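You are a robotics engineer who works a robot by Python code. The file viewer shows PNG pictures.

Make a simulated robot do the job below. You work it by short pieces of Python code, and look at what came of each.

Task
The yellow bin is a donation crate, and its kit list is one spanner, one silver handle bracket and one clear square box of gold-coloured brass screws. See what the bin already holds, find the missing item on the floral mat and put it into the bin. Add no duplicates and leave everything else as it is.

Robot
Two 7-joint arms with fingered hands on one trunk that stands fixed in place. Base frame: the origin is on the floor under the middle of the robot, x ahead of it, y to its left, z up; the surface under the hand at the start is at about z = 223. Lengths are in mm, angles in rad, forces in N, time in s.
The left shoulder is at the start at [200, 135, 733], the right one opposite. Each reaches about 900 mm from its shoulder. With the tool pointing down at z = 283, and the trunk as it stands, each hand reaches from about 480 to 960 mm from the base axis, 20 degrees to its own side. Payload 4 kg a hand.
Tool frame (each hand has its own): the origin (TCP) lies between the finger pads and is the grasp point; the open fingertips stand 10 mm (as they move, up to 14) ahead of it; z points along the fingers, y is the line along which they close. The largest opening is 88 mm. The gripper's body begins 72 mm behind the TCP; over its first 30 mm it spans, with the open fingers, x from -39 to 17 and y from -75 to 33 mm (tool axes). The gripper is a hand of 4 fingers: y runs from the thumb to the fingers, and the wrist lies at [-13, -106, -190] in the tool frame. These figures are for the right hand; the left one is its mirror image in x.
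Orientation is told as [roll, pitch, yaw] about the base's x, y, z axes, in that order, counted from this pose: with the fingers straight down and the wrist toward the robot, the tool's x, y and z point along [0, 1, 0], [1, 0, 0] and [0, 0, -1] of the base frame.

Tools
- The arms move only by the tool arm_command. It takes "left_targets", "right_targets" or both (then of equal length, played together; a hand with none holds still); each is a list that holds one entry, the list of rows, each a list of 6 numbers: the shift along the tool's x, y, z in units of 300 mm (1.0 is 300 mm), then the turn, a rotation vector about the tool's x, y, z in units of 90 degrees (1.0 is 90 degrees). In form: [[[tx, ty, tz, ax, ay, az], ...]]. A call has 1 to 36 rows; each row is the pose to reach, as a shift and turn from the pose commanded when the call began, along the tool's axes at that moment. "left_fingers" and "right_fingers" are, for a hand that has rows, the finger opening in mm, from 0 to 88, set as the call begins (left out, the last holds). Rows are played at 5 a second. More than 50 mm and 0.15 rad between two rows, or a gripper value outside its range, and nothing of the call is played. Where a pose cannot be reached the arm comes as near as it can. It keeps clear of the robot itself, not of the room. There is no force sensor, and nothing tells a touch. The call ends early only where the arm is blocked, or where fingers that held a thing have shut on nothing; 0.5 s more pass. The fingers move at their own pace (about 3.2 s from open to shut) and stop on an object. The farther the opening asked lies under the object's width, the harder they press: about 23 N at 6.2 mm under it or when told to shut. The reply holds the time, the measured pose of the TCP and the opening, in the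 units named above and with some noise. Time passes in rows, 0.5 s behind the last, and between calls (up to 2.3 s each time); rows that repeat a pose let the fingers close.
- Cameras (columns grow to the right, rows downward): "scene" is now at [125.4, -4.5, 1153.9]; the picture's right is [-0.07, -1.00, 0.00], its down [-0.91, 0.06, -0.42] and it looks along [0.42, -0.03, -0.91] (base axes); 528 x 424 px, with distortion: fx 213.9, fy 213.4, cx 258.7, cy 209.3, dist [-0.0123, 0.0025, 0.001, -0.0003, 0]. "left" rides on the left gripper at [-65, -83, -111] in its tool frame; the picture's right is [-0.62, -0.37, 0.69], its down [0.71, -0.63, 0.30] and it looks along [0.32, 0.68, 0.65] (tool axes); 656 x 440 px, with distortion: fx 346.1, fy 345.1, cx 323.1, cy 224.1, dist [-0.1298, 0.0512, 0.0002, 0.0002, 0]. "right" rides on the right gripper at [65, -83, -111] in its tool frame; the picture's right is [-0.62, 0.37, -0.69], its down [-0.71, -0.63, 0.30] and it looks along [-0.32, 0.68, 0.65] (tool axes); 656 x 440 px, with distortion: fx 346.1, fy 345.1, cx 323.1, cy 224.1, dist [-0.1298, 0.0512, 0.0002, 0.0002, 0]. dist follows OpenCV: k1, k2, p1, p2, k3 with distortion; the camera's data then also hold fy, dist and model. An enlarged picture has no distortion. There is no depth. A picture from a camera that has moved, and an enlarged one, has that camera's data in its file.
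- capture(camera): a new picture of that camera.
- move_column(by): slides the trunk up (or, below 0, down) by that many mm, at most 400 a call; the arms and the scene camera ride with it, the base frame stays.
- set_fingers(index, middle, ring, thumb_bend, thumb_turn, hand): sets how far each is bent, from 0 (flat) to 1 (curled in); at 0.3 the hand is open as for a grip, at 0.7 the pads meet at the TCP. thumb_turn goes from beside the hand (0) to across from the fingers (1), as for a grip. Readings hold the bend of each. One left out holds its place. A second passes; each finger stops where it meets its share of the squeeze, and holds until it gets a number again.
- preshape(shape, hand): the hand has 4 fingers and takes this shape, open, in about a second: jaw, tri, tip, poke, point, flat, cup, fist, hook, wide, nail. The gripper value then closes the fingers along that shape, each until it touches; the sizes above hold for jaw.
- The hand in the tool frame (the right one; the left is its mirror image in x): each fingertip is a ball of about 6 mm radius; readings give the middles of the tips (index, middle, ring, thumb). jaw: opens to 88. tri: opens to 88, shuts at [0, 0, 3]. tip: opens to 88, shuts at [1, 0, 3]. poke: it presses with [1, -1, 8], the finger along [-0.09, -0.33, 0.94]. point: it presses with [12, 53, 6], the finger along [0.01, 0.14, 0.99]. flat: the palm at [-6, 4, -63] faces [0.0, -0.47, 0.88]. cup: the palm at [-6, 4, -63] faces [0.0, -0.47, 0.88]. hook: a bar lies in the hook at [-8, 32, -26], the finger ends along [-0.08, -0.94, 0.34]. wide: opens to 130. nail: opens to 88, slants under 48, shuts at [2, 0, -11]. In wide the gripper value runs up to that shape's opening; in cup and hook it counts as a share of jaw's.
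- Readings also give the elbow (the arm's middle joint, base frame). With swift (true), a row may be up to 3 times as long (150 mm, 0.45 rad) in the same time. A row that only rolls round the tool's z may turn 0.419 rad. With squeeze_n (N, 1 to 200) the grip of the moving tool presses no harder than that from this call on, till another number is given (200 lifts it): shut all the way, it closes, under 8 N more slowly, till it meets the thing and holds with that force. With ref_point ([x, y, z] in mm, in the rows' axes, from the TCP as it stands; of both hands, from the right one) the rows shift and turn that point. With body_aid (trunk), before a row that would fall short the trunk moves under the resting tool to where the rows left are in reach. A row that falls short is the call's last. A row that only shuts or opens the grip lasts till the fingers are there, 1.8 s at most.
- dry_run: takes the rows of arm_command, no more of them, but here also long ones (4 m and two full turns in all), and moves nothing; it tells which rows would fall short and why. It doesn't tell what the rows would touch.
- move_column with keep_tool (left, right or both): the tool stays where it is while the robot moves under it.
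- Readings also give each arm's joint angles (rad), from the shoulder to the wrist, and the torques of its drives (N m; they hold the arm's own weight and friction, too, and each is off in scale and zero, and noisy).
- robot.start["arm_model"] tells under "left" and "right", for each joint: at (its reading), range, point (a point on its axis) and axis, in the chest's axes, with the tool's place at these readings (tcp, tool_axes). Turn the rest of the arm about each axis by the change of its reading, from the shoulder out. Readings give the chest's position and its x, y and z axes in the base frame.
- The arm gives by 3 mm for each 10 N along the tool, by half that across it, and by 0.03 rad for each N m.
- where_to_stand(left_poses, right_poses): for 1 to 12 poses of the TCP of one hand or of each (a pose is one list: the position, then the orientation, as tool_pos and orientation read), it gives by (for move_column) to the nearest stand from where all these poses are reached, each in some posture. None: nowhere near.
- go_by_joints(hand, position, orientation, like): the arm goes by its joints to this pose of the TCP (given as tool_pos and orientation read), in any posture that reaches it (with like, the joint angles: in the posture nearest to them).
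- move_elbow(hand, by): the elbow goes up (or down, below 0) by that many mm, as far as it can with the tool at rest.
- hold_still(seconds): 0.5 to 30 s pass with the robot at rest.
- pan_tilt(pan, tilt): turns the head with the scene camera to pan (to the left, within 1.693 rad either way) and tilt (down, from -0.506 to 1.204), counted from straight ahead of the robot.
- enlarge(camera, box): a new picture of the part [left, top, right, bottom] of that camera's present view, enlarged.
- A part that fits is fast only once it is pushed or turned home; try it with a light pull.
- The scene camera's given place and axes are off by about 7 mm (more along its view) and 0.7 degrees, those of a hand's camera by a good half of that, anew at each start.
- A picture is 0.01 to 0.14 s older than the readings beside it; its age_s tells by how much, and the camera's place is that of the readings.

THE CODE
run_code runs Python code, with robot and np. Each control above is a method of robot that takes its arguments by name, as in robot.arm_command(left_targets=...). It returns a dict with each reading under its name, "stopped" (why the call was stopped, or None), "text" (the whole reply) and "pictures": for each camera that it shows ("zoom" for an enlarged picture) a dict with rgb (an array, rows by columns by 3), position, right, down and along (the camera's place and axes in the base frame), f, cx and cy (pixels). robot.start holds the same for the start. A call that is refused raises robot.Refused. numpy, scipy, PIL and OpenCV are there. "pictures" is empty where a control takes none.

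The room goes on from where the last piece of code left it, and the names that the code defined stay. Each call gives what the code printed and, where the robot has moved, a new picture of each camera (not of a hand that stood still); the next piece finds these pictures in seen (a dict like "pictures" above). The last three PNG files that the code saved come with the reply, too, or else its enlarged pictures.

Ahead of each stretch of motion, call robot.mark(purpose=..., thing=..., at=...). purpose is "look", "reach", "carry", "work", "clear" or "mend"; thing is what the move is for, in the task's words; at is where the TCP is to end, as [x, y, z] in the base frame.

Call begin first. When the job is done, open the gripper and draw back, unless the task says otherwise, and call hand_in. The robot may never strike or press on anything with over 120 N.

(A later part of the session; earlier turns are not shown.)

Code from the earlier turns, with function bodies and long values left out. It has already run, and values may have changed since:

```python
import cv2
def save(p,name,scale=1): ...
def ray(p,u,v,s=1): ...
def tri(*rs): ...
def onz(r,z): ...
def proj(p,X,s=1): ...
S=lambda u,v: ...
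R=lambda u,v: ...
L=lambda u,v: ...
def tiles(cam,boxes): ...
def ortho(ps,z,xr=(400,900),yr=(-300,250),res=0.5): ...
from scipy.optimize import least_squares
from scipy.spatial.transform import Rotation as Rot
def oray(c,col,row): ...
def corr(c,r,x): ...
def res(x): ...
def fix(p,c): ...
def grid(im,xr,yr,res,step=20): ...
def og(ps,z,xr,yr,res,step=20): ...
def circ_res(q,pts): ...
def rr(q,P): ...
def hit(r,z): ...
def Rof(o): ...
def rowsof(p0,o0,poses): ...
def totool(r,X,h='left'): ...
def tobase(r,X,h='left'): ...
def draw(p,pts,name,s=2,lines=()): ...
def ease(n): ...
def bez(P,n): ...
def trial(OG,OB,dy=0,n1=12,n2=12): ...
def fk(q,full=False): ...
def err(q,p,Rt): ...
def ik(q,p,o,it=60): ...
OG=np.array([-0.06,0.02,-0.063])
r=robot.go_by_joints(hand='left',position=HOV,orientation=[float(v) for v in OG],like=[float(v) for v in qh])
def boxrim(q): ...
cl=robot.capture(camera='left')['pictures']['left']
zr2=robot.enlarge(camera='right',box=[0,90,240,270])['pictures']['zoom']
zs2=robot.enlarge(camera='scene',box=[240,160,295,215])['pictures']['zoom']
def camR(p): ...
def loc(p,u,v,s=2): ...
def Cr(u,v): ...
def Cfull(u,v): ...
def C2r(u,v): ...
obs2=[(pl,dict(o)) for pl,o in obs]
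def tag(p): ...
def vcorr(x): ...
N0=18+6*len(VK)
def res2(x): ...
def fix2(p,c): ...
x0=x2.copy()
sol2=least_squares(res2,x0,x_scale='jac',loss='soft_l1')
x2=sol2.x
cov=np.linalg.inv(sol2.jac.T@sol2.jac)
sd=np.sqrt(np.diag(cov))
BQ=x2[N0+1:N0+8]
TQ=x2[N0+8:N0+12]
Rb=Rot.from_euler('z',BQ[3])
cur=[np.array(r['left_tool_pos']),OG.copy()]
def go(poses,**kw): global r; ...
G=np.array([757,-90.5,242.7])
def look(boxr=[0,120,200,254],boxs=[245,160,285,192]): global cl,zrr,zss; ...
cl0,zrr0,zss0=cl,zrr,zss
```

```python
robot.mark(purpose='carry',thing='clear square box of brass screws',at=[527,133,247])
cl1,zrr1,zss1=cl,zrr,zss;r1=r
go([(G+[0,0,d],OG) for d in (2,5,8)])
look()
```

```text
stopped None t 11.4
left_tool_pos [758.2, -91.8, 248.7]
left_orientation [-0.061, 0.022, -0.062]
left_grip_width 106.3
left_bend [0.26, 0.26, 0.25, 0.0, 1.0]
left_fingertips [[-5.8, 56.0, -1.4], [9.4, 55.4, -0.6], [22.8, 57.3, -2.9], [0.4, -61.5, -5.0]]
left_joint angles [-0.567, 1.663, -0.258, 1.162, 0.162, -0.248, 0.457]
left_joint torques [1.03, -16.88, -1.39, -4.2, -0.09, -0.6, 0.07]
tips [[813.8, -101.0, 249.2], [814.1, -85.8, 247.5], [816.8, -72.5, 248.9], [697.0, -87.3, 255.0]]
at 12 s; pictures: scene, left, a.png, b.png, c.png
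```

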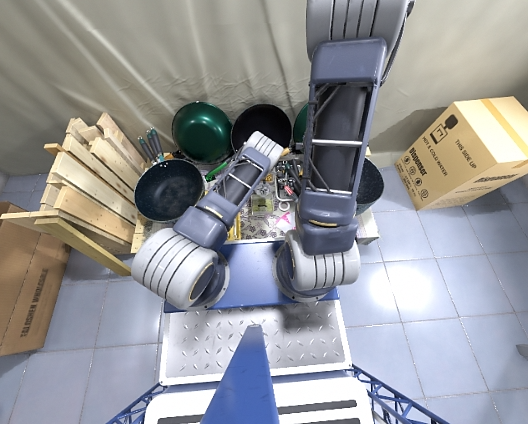

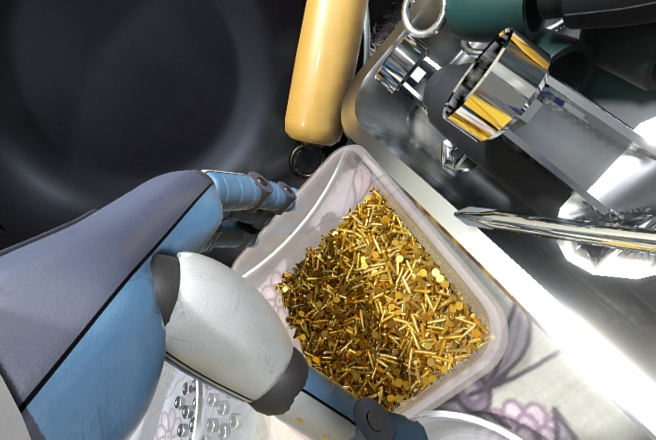

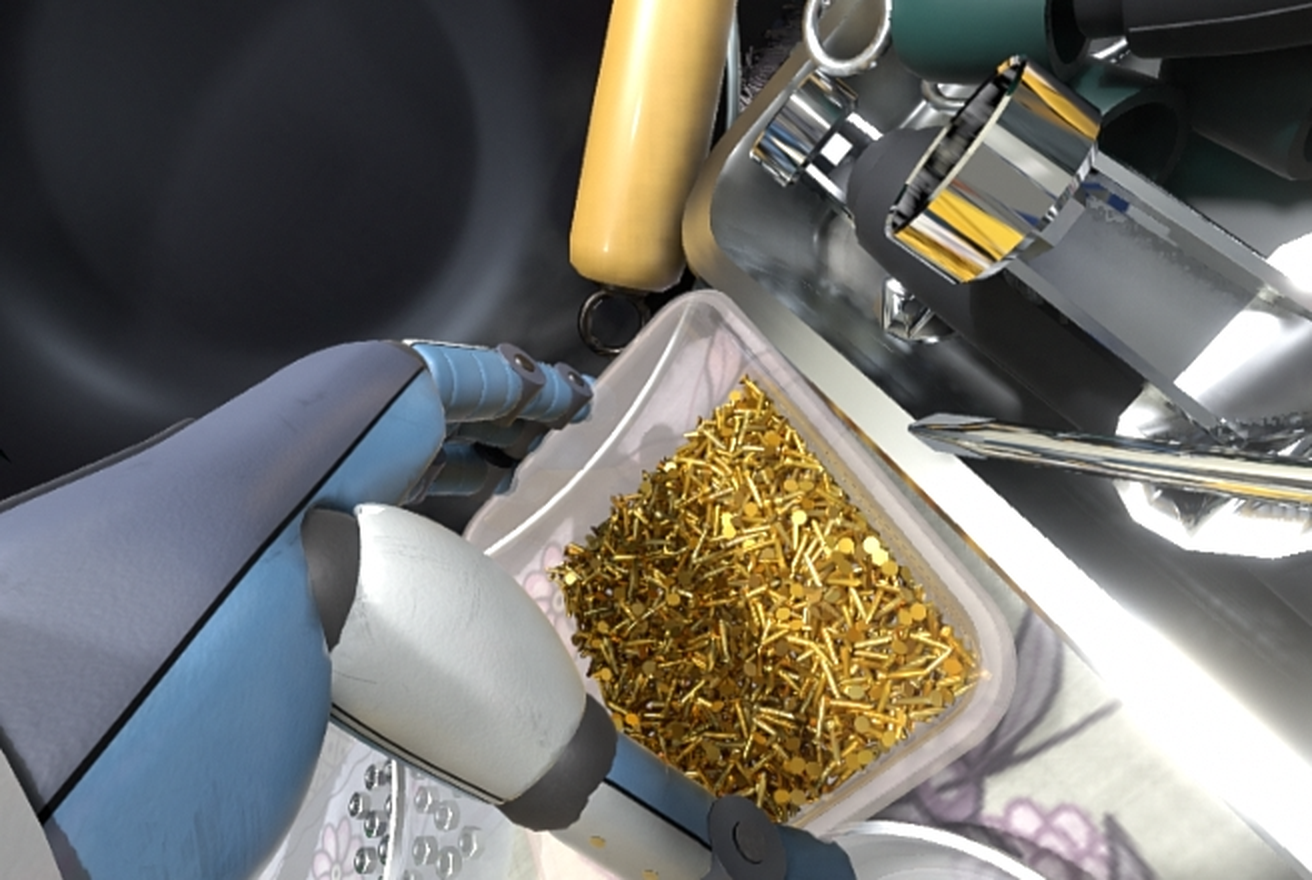

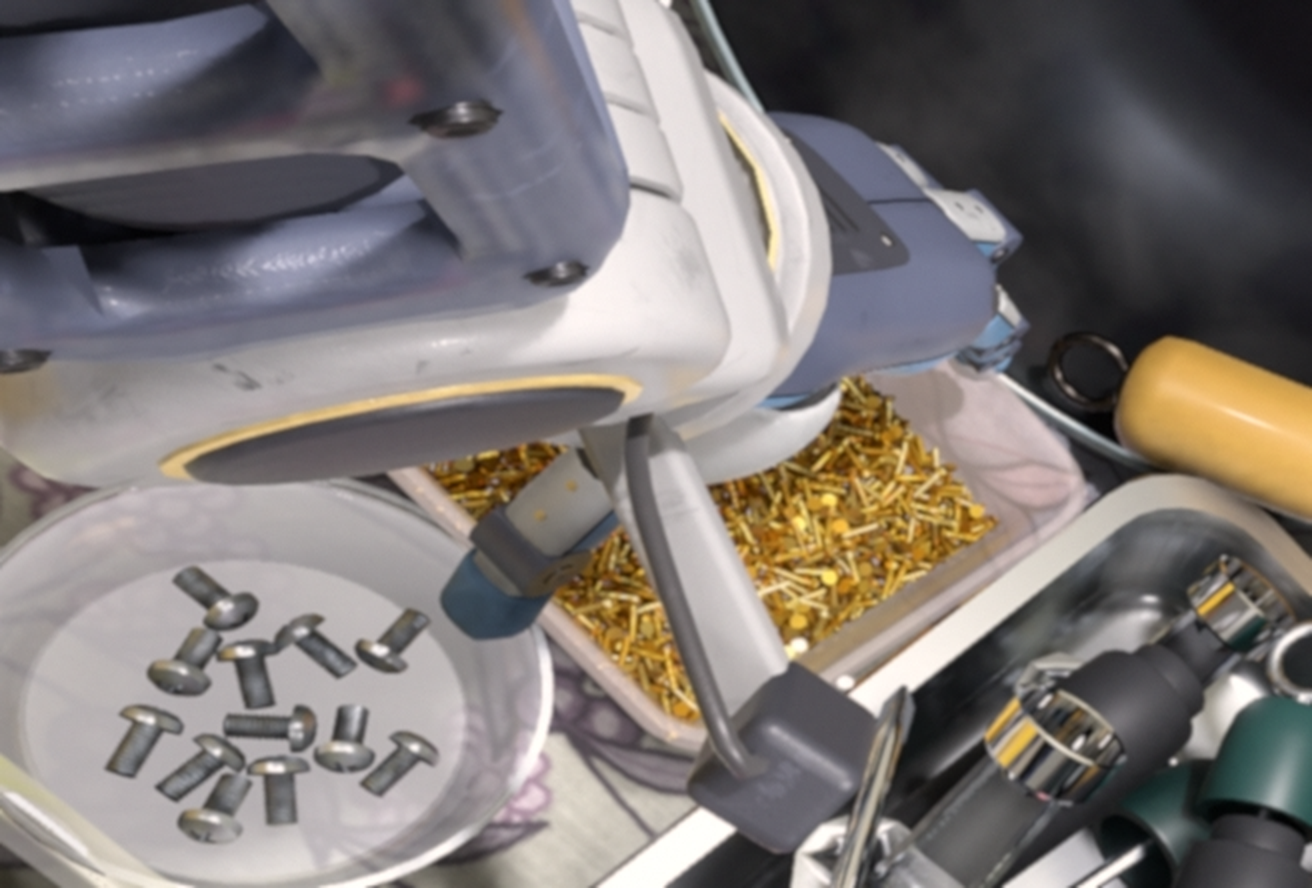

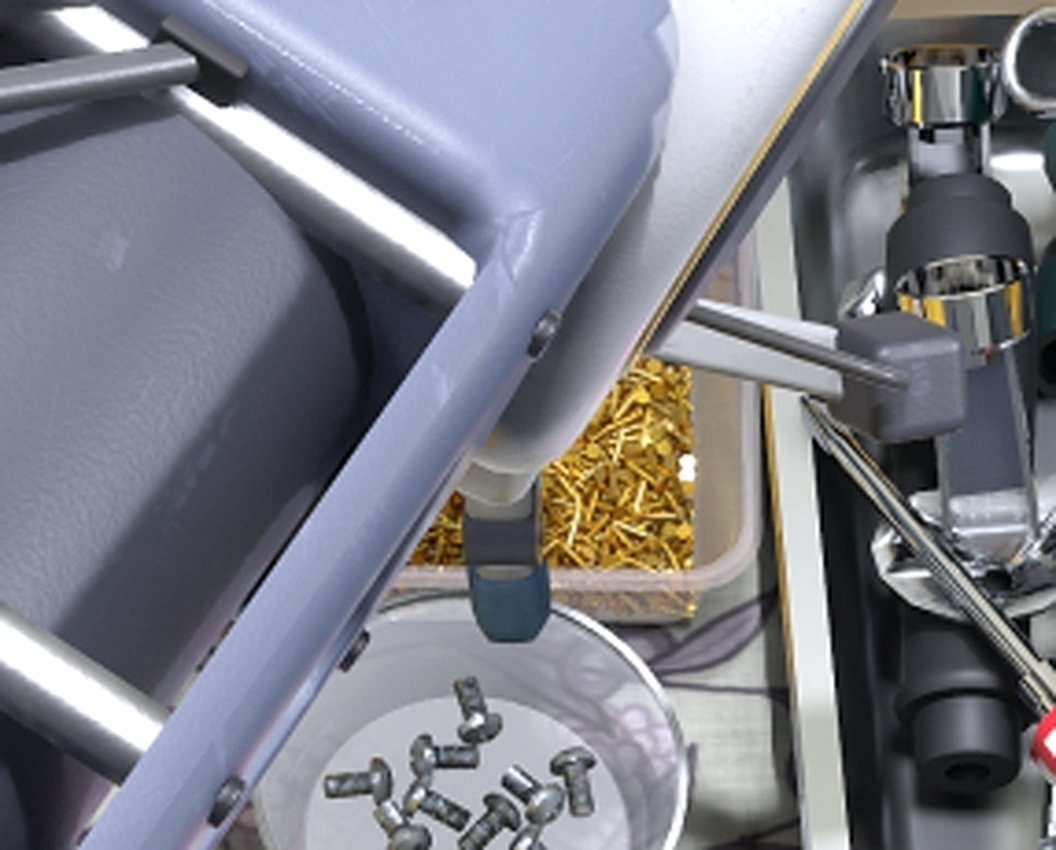

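```python
cl2,zrr2,zss2=cl,zrr,zss;r2=r
def flow(a,b,box=(330,230,460,360)):
    ga,gb=[cv2.cvtColor(np.asarray(p['rgb']).astype(np.uint8),cv2.COLOR_RGB2GRAY) for p in (a,b)]
    out=[]
    for (u,v) in [(372,225),(320,290),(450,320),(375,370),(380,295)]:
        t=ga[v-18:v+18,u-18:u+18];m=cv2.matchTemplate(gb[v-48:v+48,u-48:u+48],t,cv2.TM_CCOEFF_NORMED)
        m2=cv2.resize(m,None,fx=5,fy=5,interpolation=cv2.INTER_CUBIC);j,i=np.unravel_index(m2.argmax(),m2.shape)
        out.append((round((i-2)/5-30,1),round((j-2)/5-30,1),round(float(m.max()),2)))
    return np.array(out).tolist()
go([(G+[0,0,d],OG) for d in (10,13,16)])
look()
print(flow(cl1,cl2));print(flow(cl2,cl))
```

```text
stopped None t 12.6
left_tool_pos [757.5, -91.3, 258.5]
left_orientation [-0.061, 0.021, -0.064]
left_grip_width 101.5
left_bend [0.26, 0.27, 0.26, 0.0, 0.99]
left_fingertips [[-5.3, 55.8, -2.2], [8.6, 53.4, 0.5], [22.5, 54.6, -1.9], [-0.3, -58.3, -4.0]]
left_joint angles [-0.569, 1.634, -0.255, 1.201, 0.155, -0.26, 0.456]
left_joint torques [0.6, -16.79, -1.79, -4.6, 0.02, -0.61, 0.09]
tips [[812.9, -100.0, 259.8], [811.3, -86.2, 256.4], [813.4, -72.3, 257.9], [699.4, -87.6, 263.7]]
[[7.2, 4.6, 0.8], [7.8, 3.0, 0.7], [6.8, 4.2, 0.87], [8.2, 2.4, 0.8], [7.8, 3.8, 0.82]]
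[[0.6, 0.2, 0.76], [1.4, 0.6, 0.61], [1.8, -1.0, 0.88], [2.4, -0.2, 0.72], [1.4, -0.2, 0.83]]
at 13 s; pictures: scene, left, a.png, b.png, c.png
```

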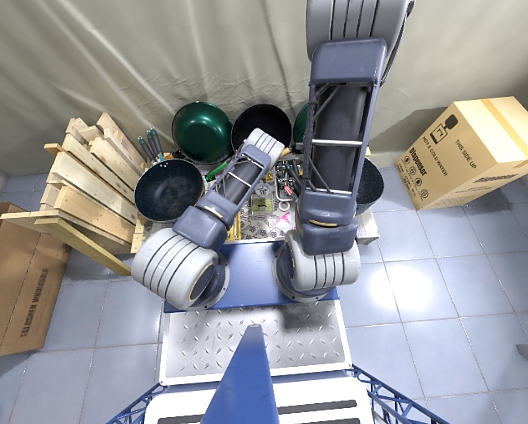

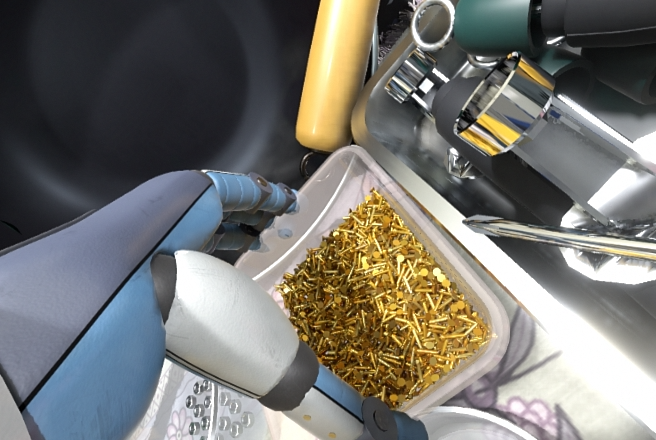

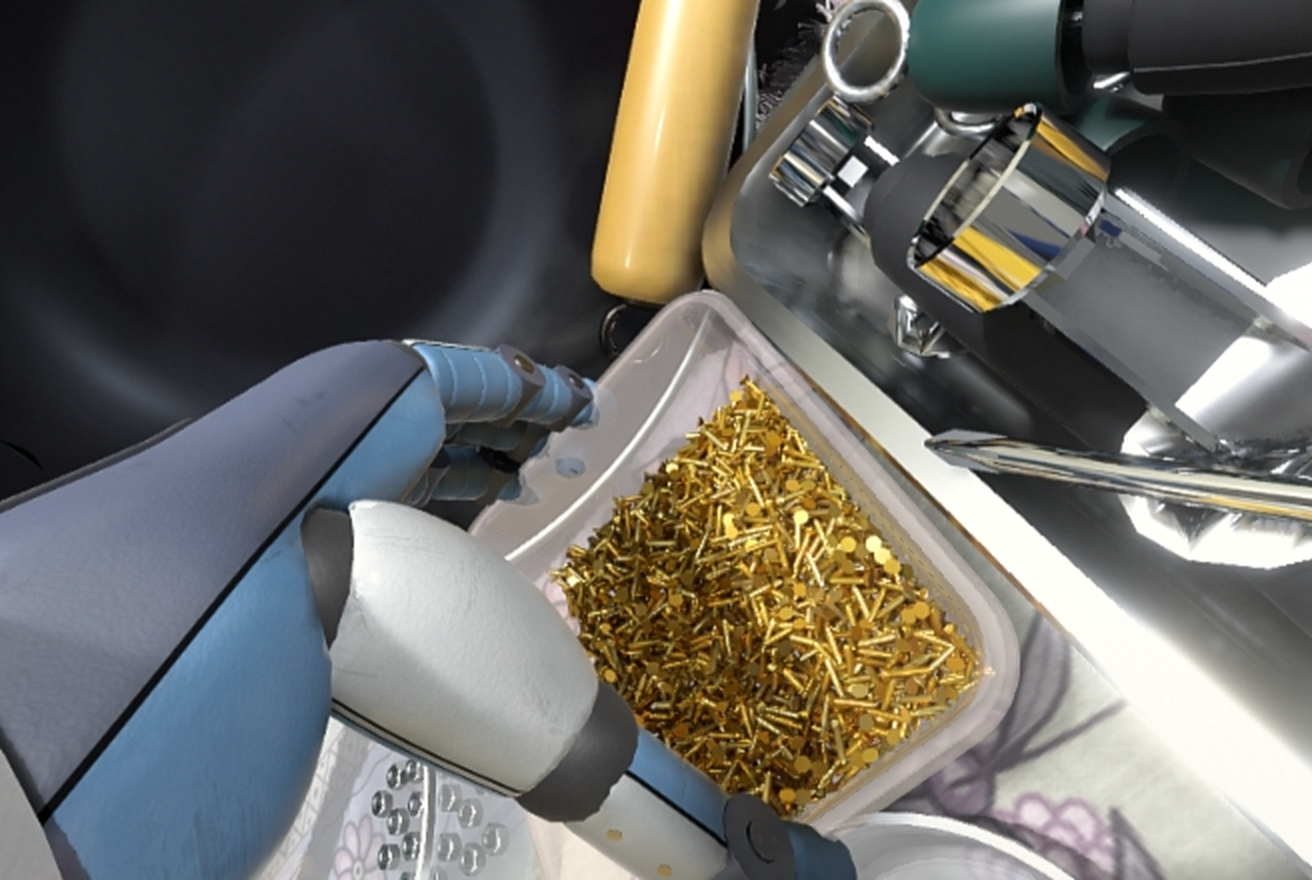

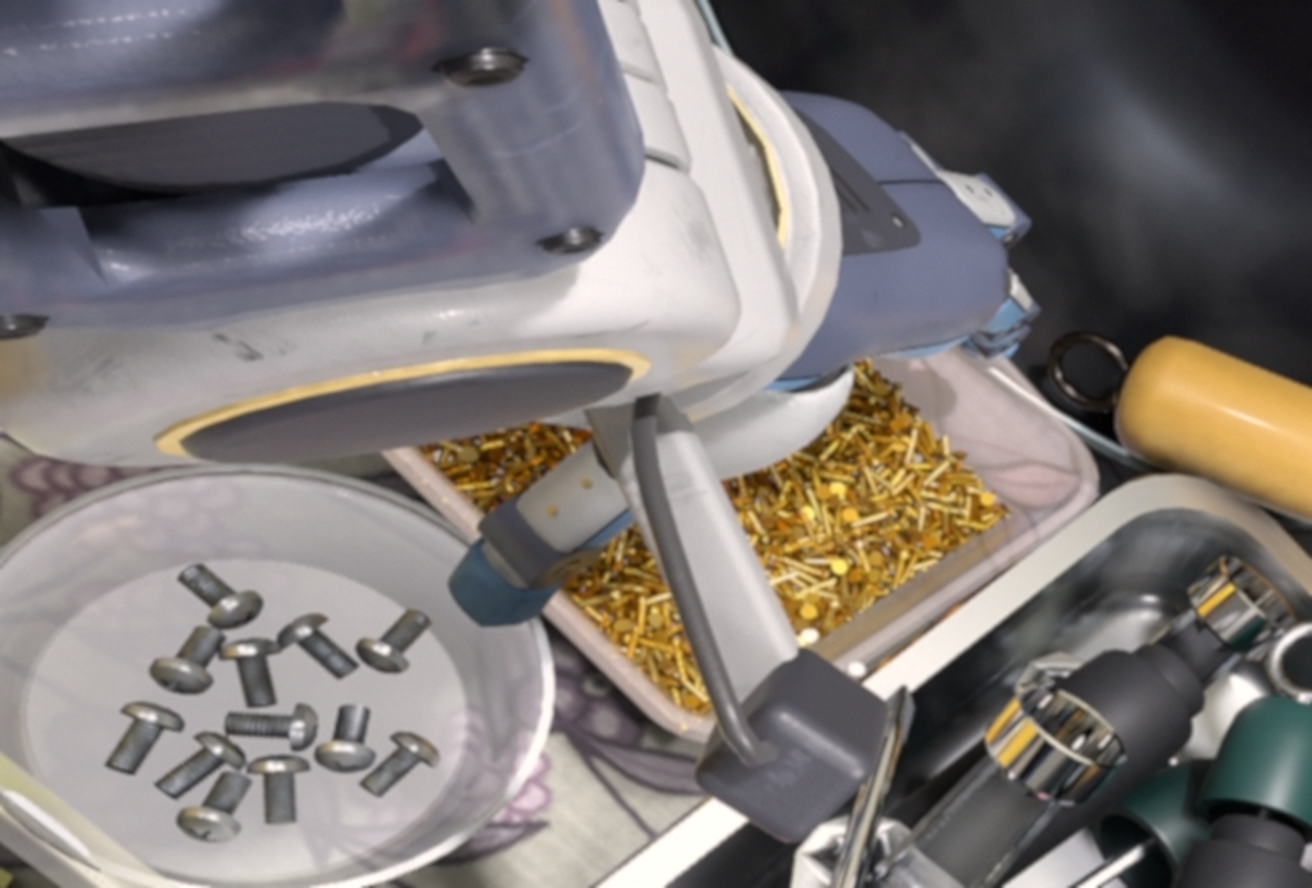

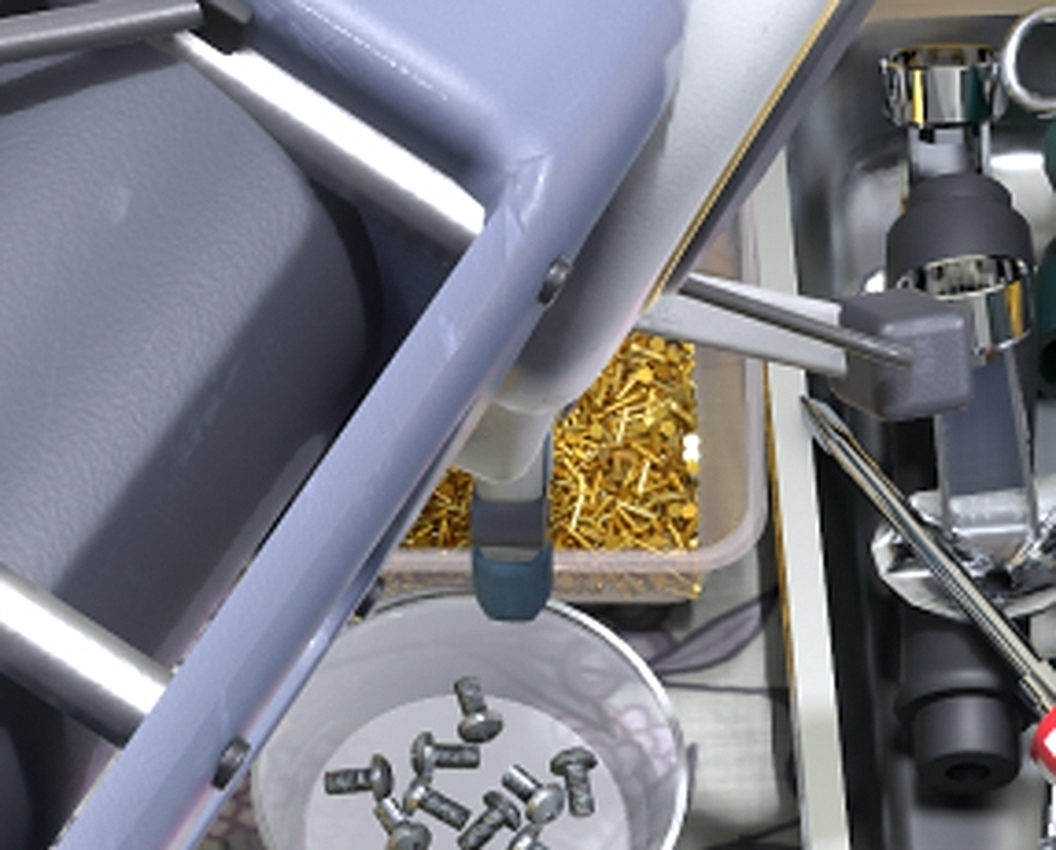

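```python
cl3=cl;r3=r
ref=fix2(cl0,'L')
gray=lambda p:cv2.cvtColor(np.asarray(p['rgb']).astype(np.uint8),cv2.COLOR_RGB2GRAY)
gridb=np.array([[a,b,235.5-BQ[2]] for a in np.linspace(-36,36,7) for b in np.linspace(-30,22,6)])
def boxpose(p,Rg,tg):
    # Rg,tg: guess of the box pose; matches rectified screw texture
    p=fix2(p,'L')
    xs=np.arange(60,-60,-.25);X,Y=np.meshgrid(xs,xs,indexing='ij');P=np.stack([X,Y,np.full_like(X,gridb[0,2])],-1).reshape(-1,3)
    def rect(p,Rm,t):
        uv=proj(p,Rm.apply(P)+t).astype(np.float32);g=cv2.remap(gray(p),uv[0].reshape(X.shape),uv[1].reshape(X.shape),cv2.INTER_CUBIC).astype(np.float32)
        return np.log(g+10)-cv2.GaussianBlur(np.log(g+10),(0,0),12)
    A=rect(ref,Rb,BQ[:3])
    for it in range(2):
        B=rect(p,Rg,tg);ob=[];im=[]
        for g in gridb:
            j,i=int(round((60-g[0])*4)),int(round((60-g[1])*4));h=26;w=36
            m=cv2.matchTemplate(B[j-h-w:j+h+w,i-h-w:i+h+w],A[j-h:j+h,i-h:i+h],cv2.TM_CCOEFF_NORMED)
            if m.max()<.35: continue
            dj,di=np.array(np.unravel_index(m.argmax(),m.shape))-w
            ob.append(g);im.append(proj(p,Rg.apply(g+[-dj/4,-di/4,0])+tg))
        ob=np.array(ob);im=np.array(im)
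        s=least_squares(lambda x:(proj(p,Rot.from_rotvec(x[3:]).apply(ob)+x[:3]).T-im).ravel(),np.r_[tg,Rg.as_rotvec()],loss='soft_l1',f_scale=.5,x_scale='jac')
        tg=s.x[:3];Rg=Rot.from_rotvec(s.x[3:])
    return Rg,tg,len(ob),np.median(np.abs(s.fun))
for p,rr_,dz in ((cl1,r1,0),(cl2,r2,0),(cl3,r3,8)):
    Rg,tg,n_,e=boxpose(p,Rb,BQ[:3]+[0,0,dz])
    print(tg.round(1),np.degrees(Rg.as_euler('xyz')).round(1),n_,round(e,2),'in tool',totool(rr_,tg).round(1))
    print('  tips in box',np.round([Rg.inv().apply(tobase(rr_,t)-tg) for t in rr_['left_fingertips']],1).tolist())
save(robot.enlarge(camera='left',box=[320,350,456,440])['pictures']['zoom'],'a.png',2)
save(robot.enlarge(camera='left',box=[200,160,350,260])['pictures']['zoom'],'b.png',2)
```

```text
[756.8 -88.8 258.5] [ 0.4  0.2 -4.1] 42 0.02 in tool [  2.6  -1.7 -14.1]
  tips in box [[60.9, -7.6, -10.7], [60.8, 6.5, -13.0], [60.6, 20.3, -12.5], [-62.0, -3.7, -6.9]]
[756.7 -88.1 257.9] [ 0.   0.  -4.5] 42 0.03 in tool [ 3.  -1.9 -9.3]
  tips in box [[57.9, -8.3, -8.6], [57.0, 6.8, -10.3], [58.7, 20.4, -8.9], [-59.6, -3.9, -2.9]]
[756.7 -87.  266.4] [-0.2 -0.5 -4. ] 42 0.02 in tool [ 3.7 -1.3 -8.1]
  tips in box [[57.0, -9.0, -7.1], [54.4, 4.7, -10.5], [55.5, 18.7, -8.9], [-57.1, -4.6, -2.2]]
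at 13 s; pictures: a.png, b.png
```

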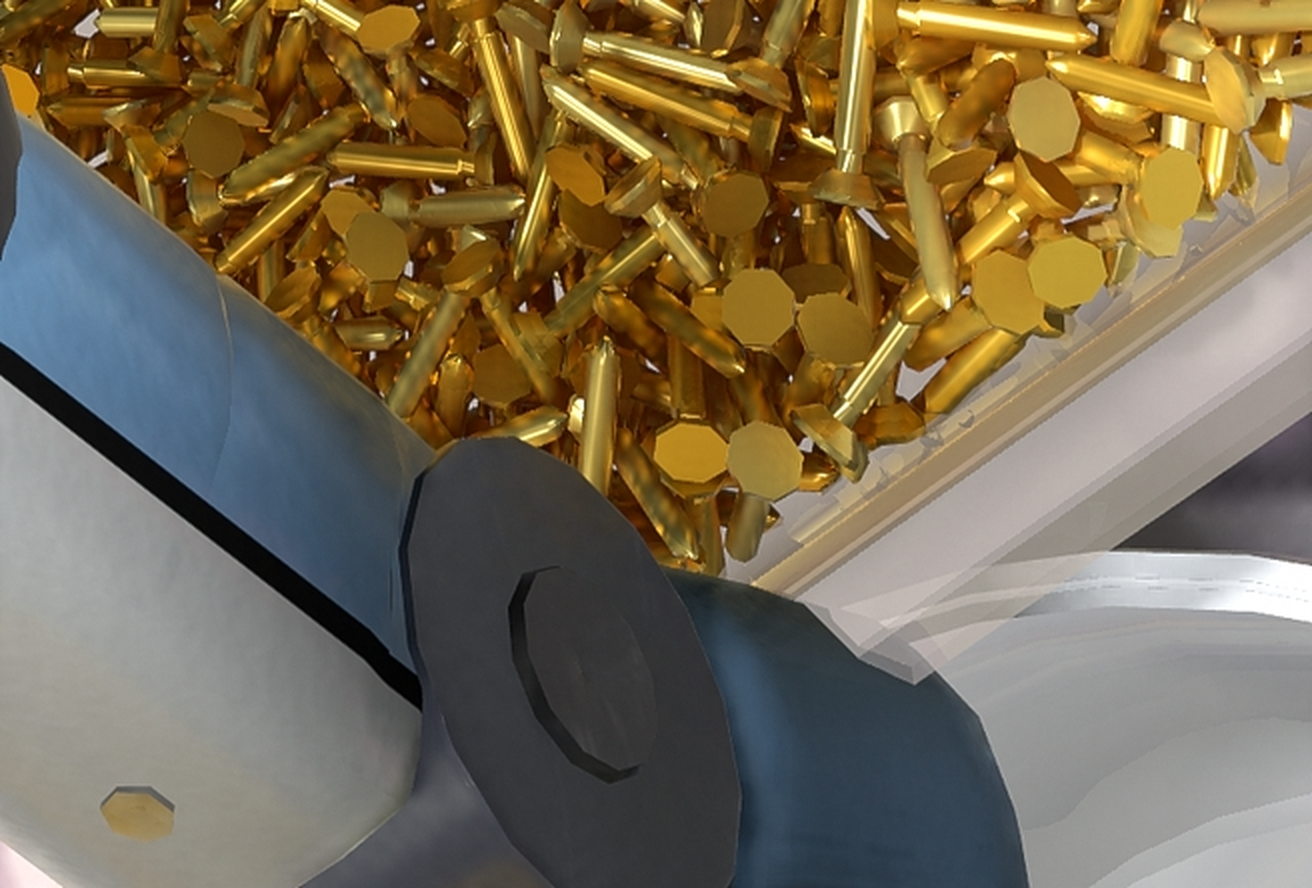

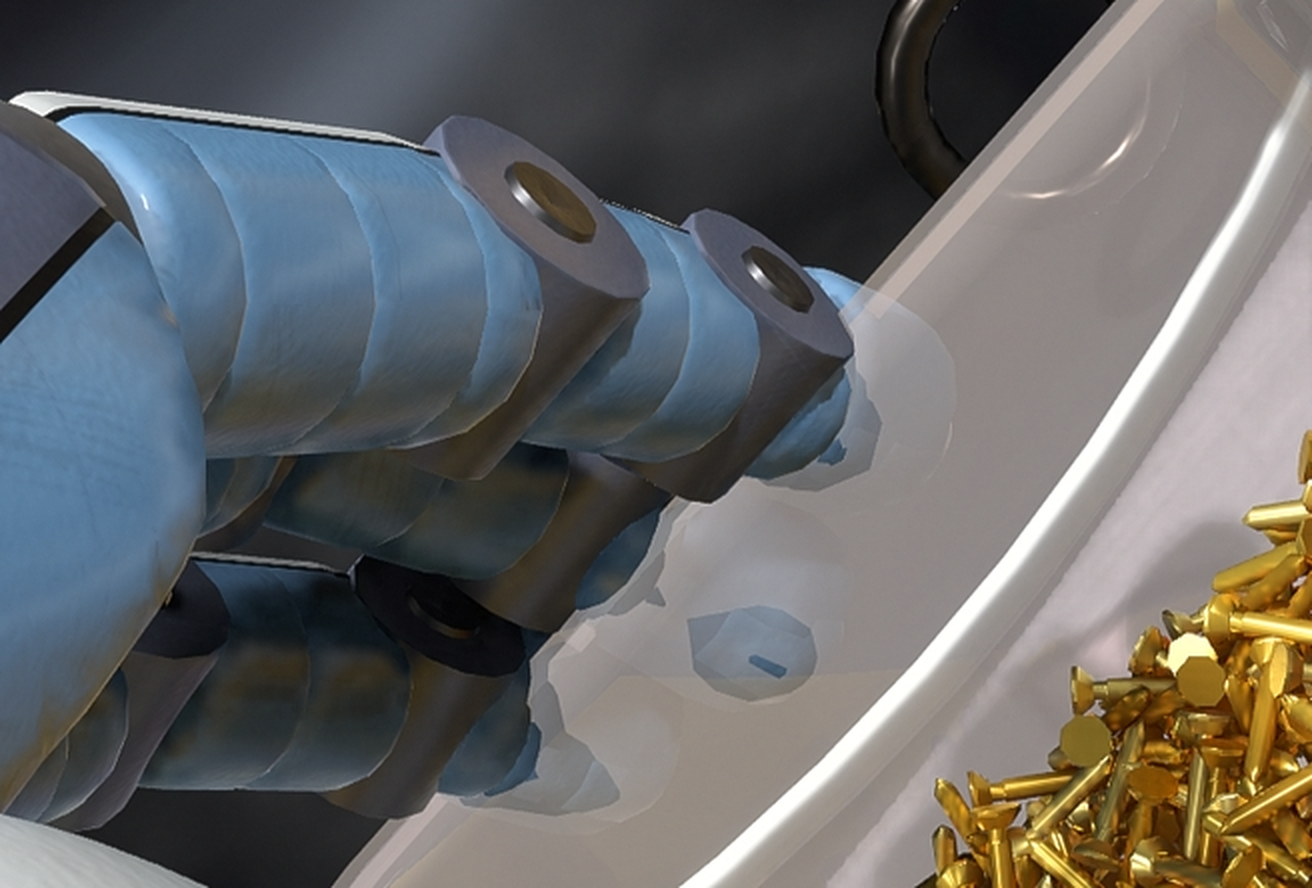

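```python
go([(G+[0,0,d],OG) for d in (17,18.5,20,21.5,23,24)])
look()
Rg,tg,n_,e=boxpose(cl,Rg,tg+[0,0,8])
def report():
    print('box',tg.round(1),np.degrees(Rg.as_euler('xyz')).round(1),n_,round(e,2),'in tool',totool(r,tg).round(1))
    print('  tips in box',np.round([Rg.inv().apply(tobase(r,t)-tg) for t in r['left_fingertips']],1).tolist())
report();print(flow(cl3,cl))
```

```text
stopped None t 14.2
left_tool_pos [758.4, -91.1, 266.7]
left_orientation [-0.061, 0.021, -0.064]
left_grip_width 99.9
left_bend [0.27, 0.28, 0.27, 0.0, 0.98]
left_fingertips [[-5.1, 56.2, -0.7], [8.9, 52.3, 0.4], [22.8, 54.0, -2.2], [-0.5, -60.3, -3.6]]
left_joint angles [-0.571, 1.611, -0.251, 1.23, 0.152, -0.267, 0.454]
left_joint torques [0.03, -17.09, -1.77, -4.31, 0.05, -0.66, 0.1]
tips [[814.2, -99.7, 266.5], [811.1, -85.6, 264.7], [813.8, -71.7, 266.4], [698.3, -87.5, 271.6]]
box [754.9 -88.9 273.1] [-0.  -0.1 -3.7] 42 0.02 in tool [ 1.6 -3.8 -6.4]
  tips in box [[59.8, -7.0, -6.7], [55.9, 6.9, -8.5], [57.6, 20.9, -6.8], [-56.6, -2.3, -1.4]]
[[1.4, 1.6, 0.72], [1.4, 1.8, 0.61], [2.2, 1.4, 0.84], [2.0, 1.8, 0.76], [1.8, 1.6, 0.84]]
at 14 s; pictures: scene, left, a.png, b.png, c.png
```

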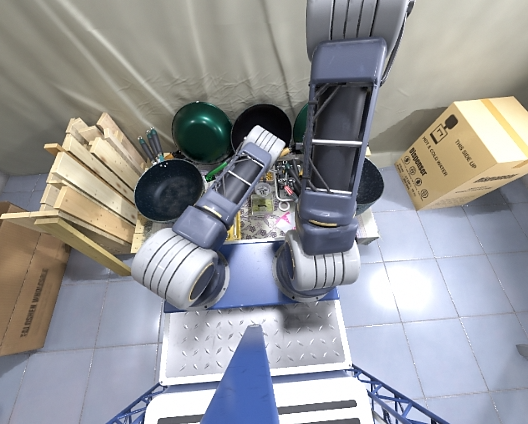

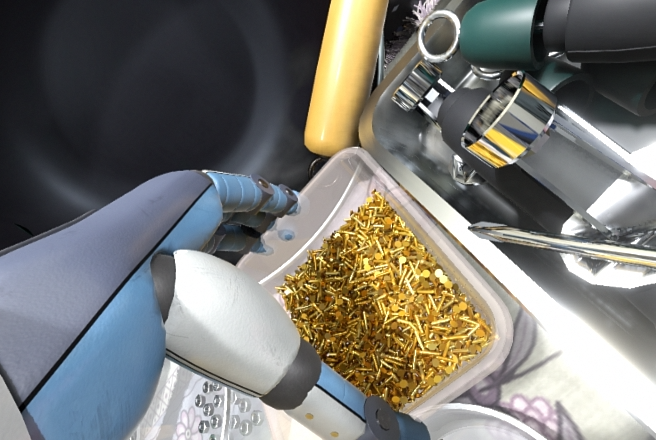

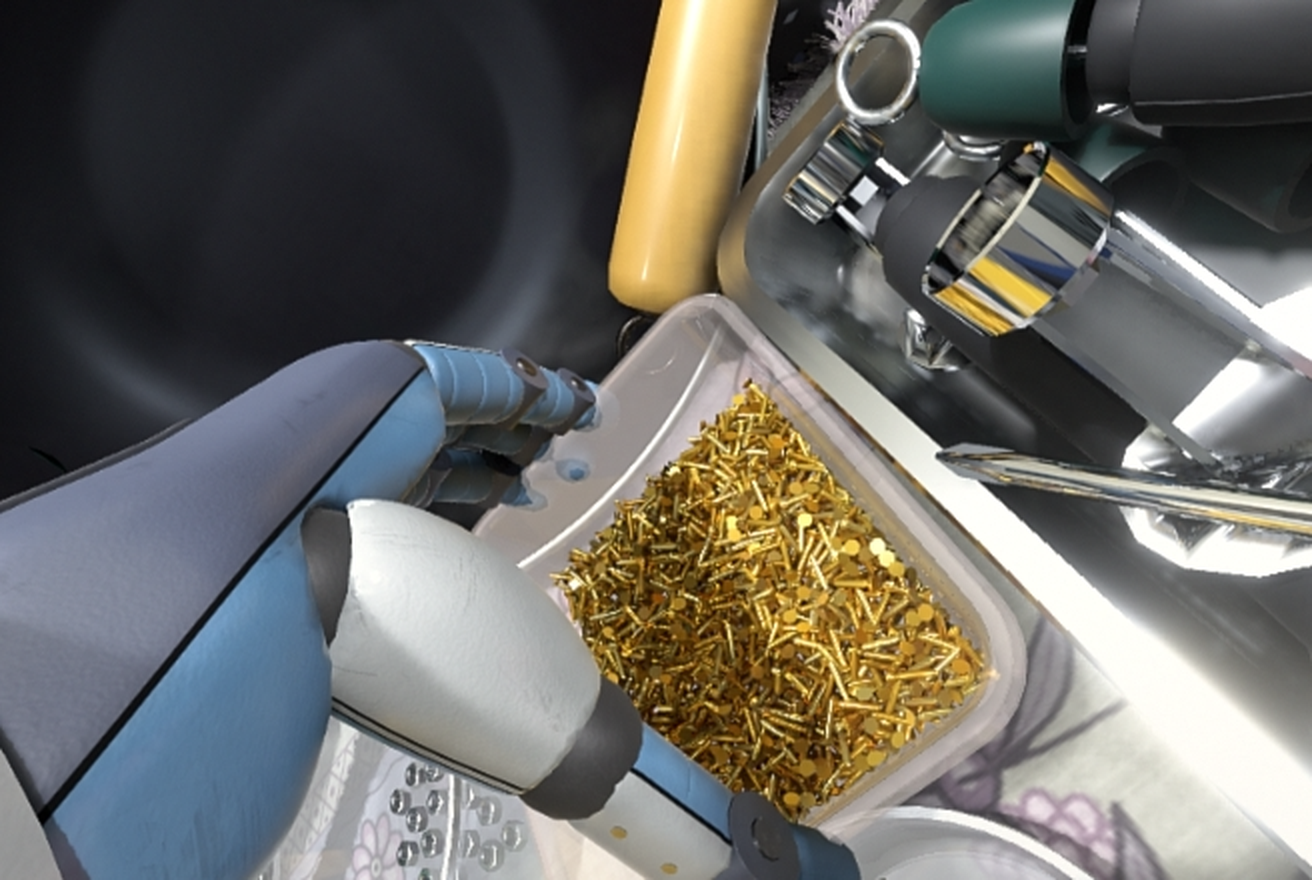

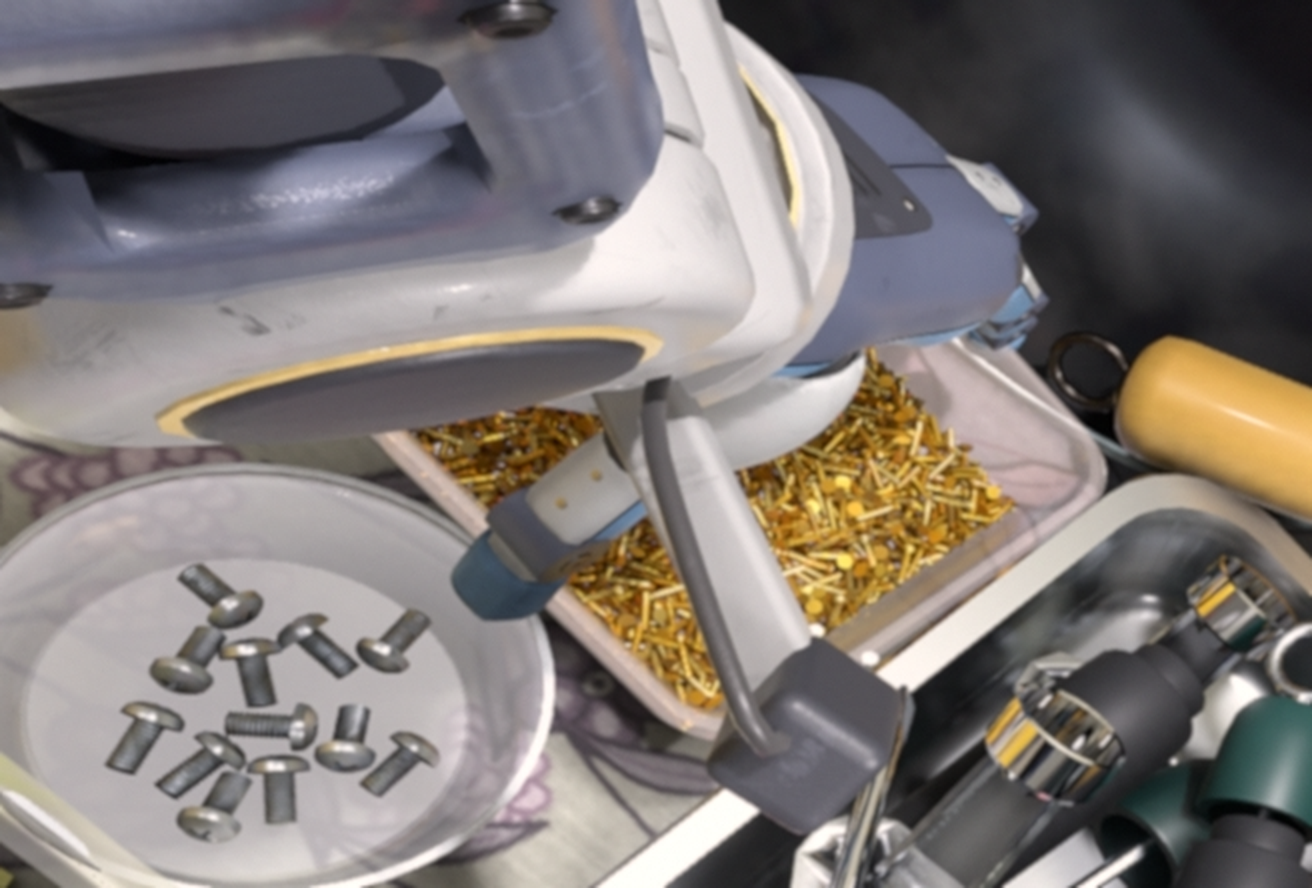

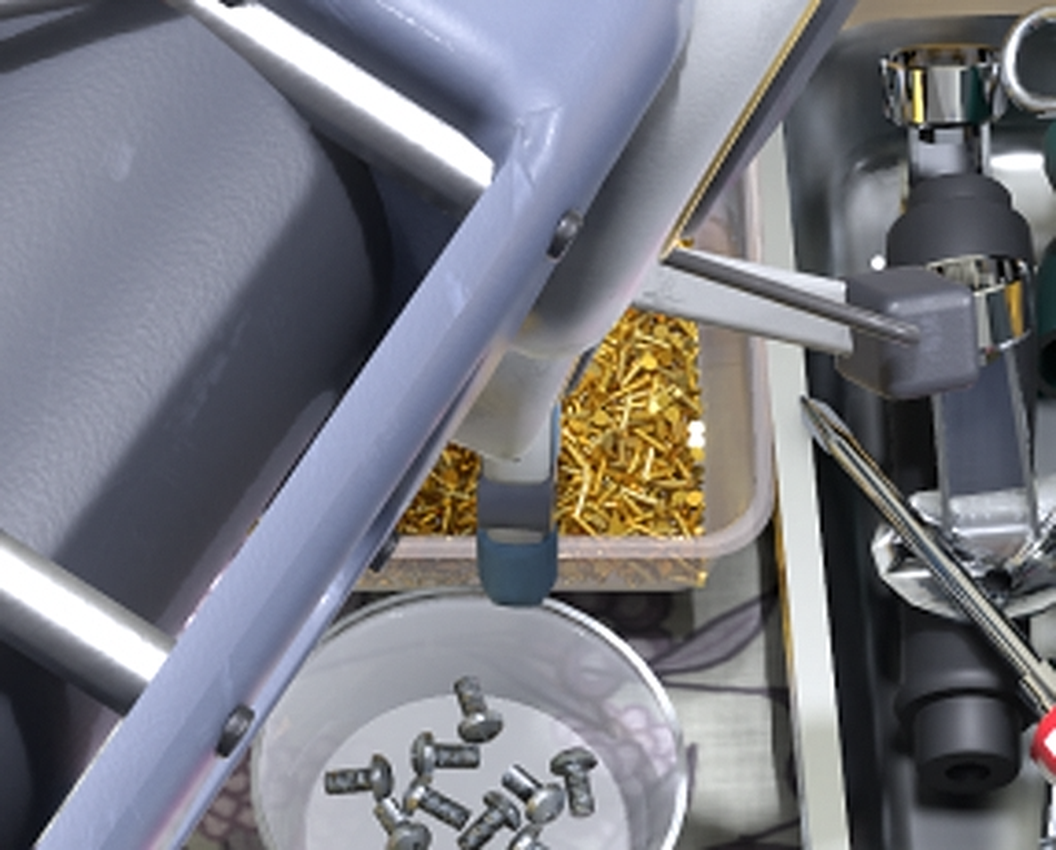

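```python
cl4=cl;r4=r
r=robot.hold_still(seconds=1.5)
for k in ('time','left_tool_pos','left_grip_width','left_fingertips'): print(k,r[k])
cl=robot.capture(camera='left')['pictures']['left']
Rg,tg,n_,e=boxpose(cl,Rg,tg);report();print(flow(cl4,cl))
save(robot.enlarge(camera='left',box=[320,350,456,440])['pictures']['zoom'],'a.png',2)
```

```text
time 15.7
left_tool_pos [758.4, -91.0, 266.6]
left_grip_width 101.1
left_fingertips [[-4.7, 55.6, -1.4], [8.9, 52.3, 0.4], [23.4, 53.2, -1.9], [-0.5, -60.2, -3.7]]
box [754.6 -89.4 273.1] [-2.5 -0.4 -3.2] 42 0.02 in tool [ 1.  -4.  -6.5]
  tips in box [[59.4, -6.1, -6.7], [56.1, 7.5, -8.7], [57.1, 22.0, -6.6], [-56.3, -1.2, -1.2]]
[[0.0, -3.2, 0.79], [2.6, -1.2, 0.64], [2.2, -3.6, 0.79], [3.8, -1.8, 0.77], [2.0, -2.4, 0.77]]
at 16 s; pictures: scene, a.png
```

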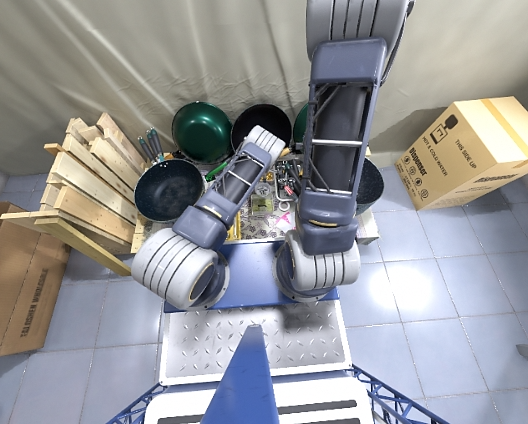

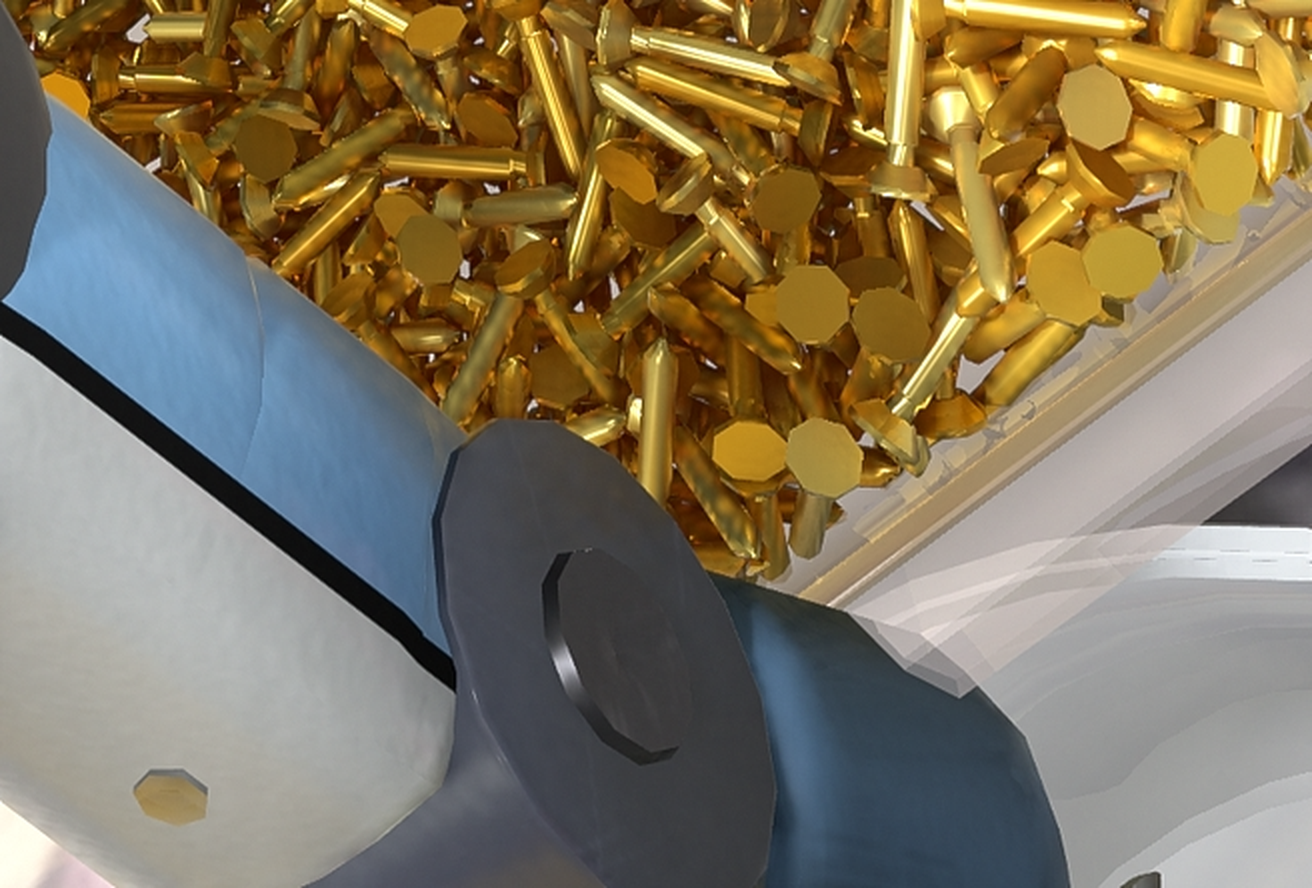

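```python
cl5=cl
go([(p,OG) for p in bez([cur[0],[757,-90.5,320]],6)])
cl=robot.capture(camera='left')['pictures']['left']
Rg,tg,n_,e=boxpose(cl,Rg,tobase(r,[1,-4,-6.5]));report();print(flow(cl5,cl),flow(cl4,cl))
save(robot.enlarge(camera='left',box=[320,350,456,440])['pictures']['zoom'],'a.png',2)
OB=np.array([-0.06,0.02,-0.005])
def carry(n=14): return [(p,OG+(OB-OG)*e_) for p,e_ in zip(bez([cur[0],[750,-85,402],[690,-20,398],[526,130,396]],n),ease(n))]
print(np.round([p for p,o in carry()]).tolist())
print(robot.dry_run(left_targets=rowsof(cur[0],cur[1],carry()+[([526,130,z],OB) for z in (350,300,253,330,400)]+[([540,130,450],OB)]))['text'])
```

```text
stopped None t 17.4
left_tool_pos [756.9, -90.9, 319.9]
left_orientation [-0.061, 0.022, -0.062]
left_grip_width 101.3
left_bend [0.28, 0.29, 0.28, 0.0, 0.97]
left_fingertips [[-4.7, 55.6, -1.4], [9.1, 51.6, 0.6], [23.4, 53.2, -1.9], [-0.5, -60.2, -3.7]]
left_joint angles [-0.567, 1.459, -0.236, 1.388, 0.122, -0.278, 0.442]
left_joint torques [0.63, -16.92, -1.59, -4.58, -0.02, -0.57, 0.1]
tips [[812.1, -98.9, 320.4], [808.9, -85.1, 317.6], [811.4, -70.8, 319.2], [696.9, -87.4, 324.9]]
box [753.3 -87.5 328.1] [-2.5 -0.7 -3.4] 42 0.02 in tool [ 2.7 -4.  -8.3]
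  tips in box [[59.3, -7.6, -8.7], [55.3, 6.2, -10.8], [57.0, 20.5, -8.6], [-56.3, -3.2, -2.6]]
[[0.0, 0.2, 0.82], [0.0, 0.0, 0.78], [-0.2, 0.8, 0.83], [-0.2, 0.4, 0.64], [0.0, 0.4, 0.83]] [[0.2, -2.8, 0.75], [2.4, -1.2, 0.61], [2.0, -2.8, 0.86], [3.6, -1.6, 0.66], [1.8, -2.2, 0.78]]
[[756.0, -90.0, 325.0], [754.0, -88.0, 339.0], [747.0, -80.0, 359.0], [731.0, -65.0, 376.0], [709.0, -43.0, 387.0], [683.0, -18.0, 393.0], [656.0, 9.0, 395.0], [629.0, 35.0, 397.0], [602.0, 60.0, 397.0], [578.0, 82.0, 397.0], [557.0, 102.0, 396.0], [541.0, 117.0, 396.0], [530.0, 127.0, 396.0], [526.0, 130.0, 396.0]]
every row is in reach
left fingertips at the last pose, as now bent (base frame): [[595.0, 123.0, 449.0], [592.0, 137.0, 446.0], [593.0, 151.0, 448.0], [480.0, 128.0, 454.0]]
at 17 s; pictures: scene, left, a.png
```

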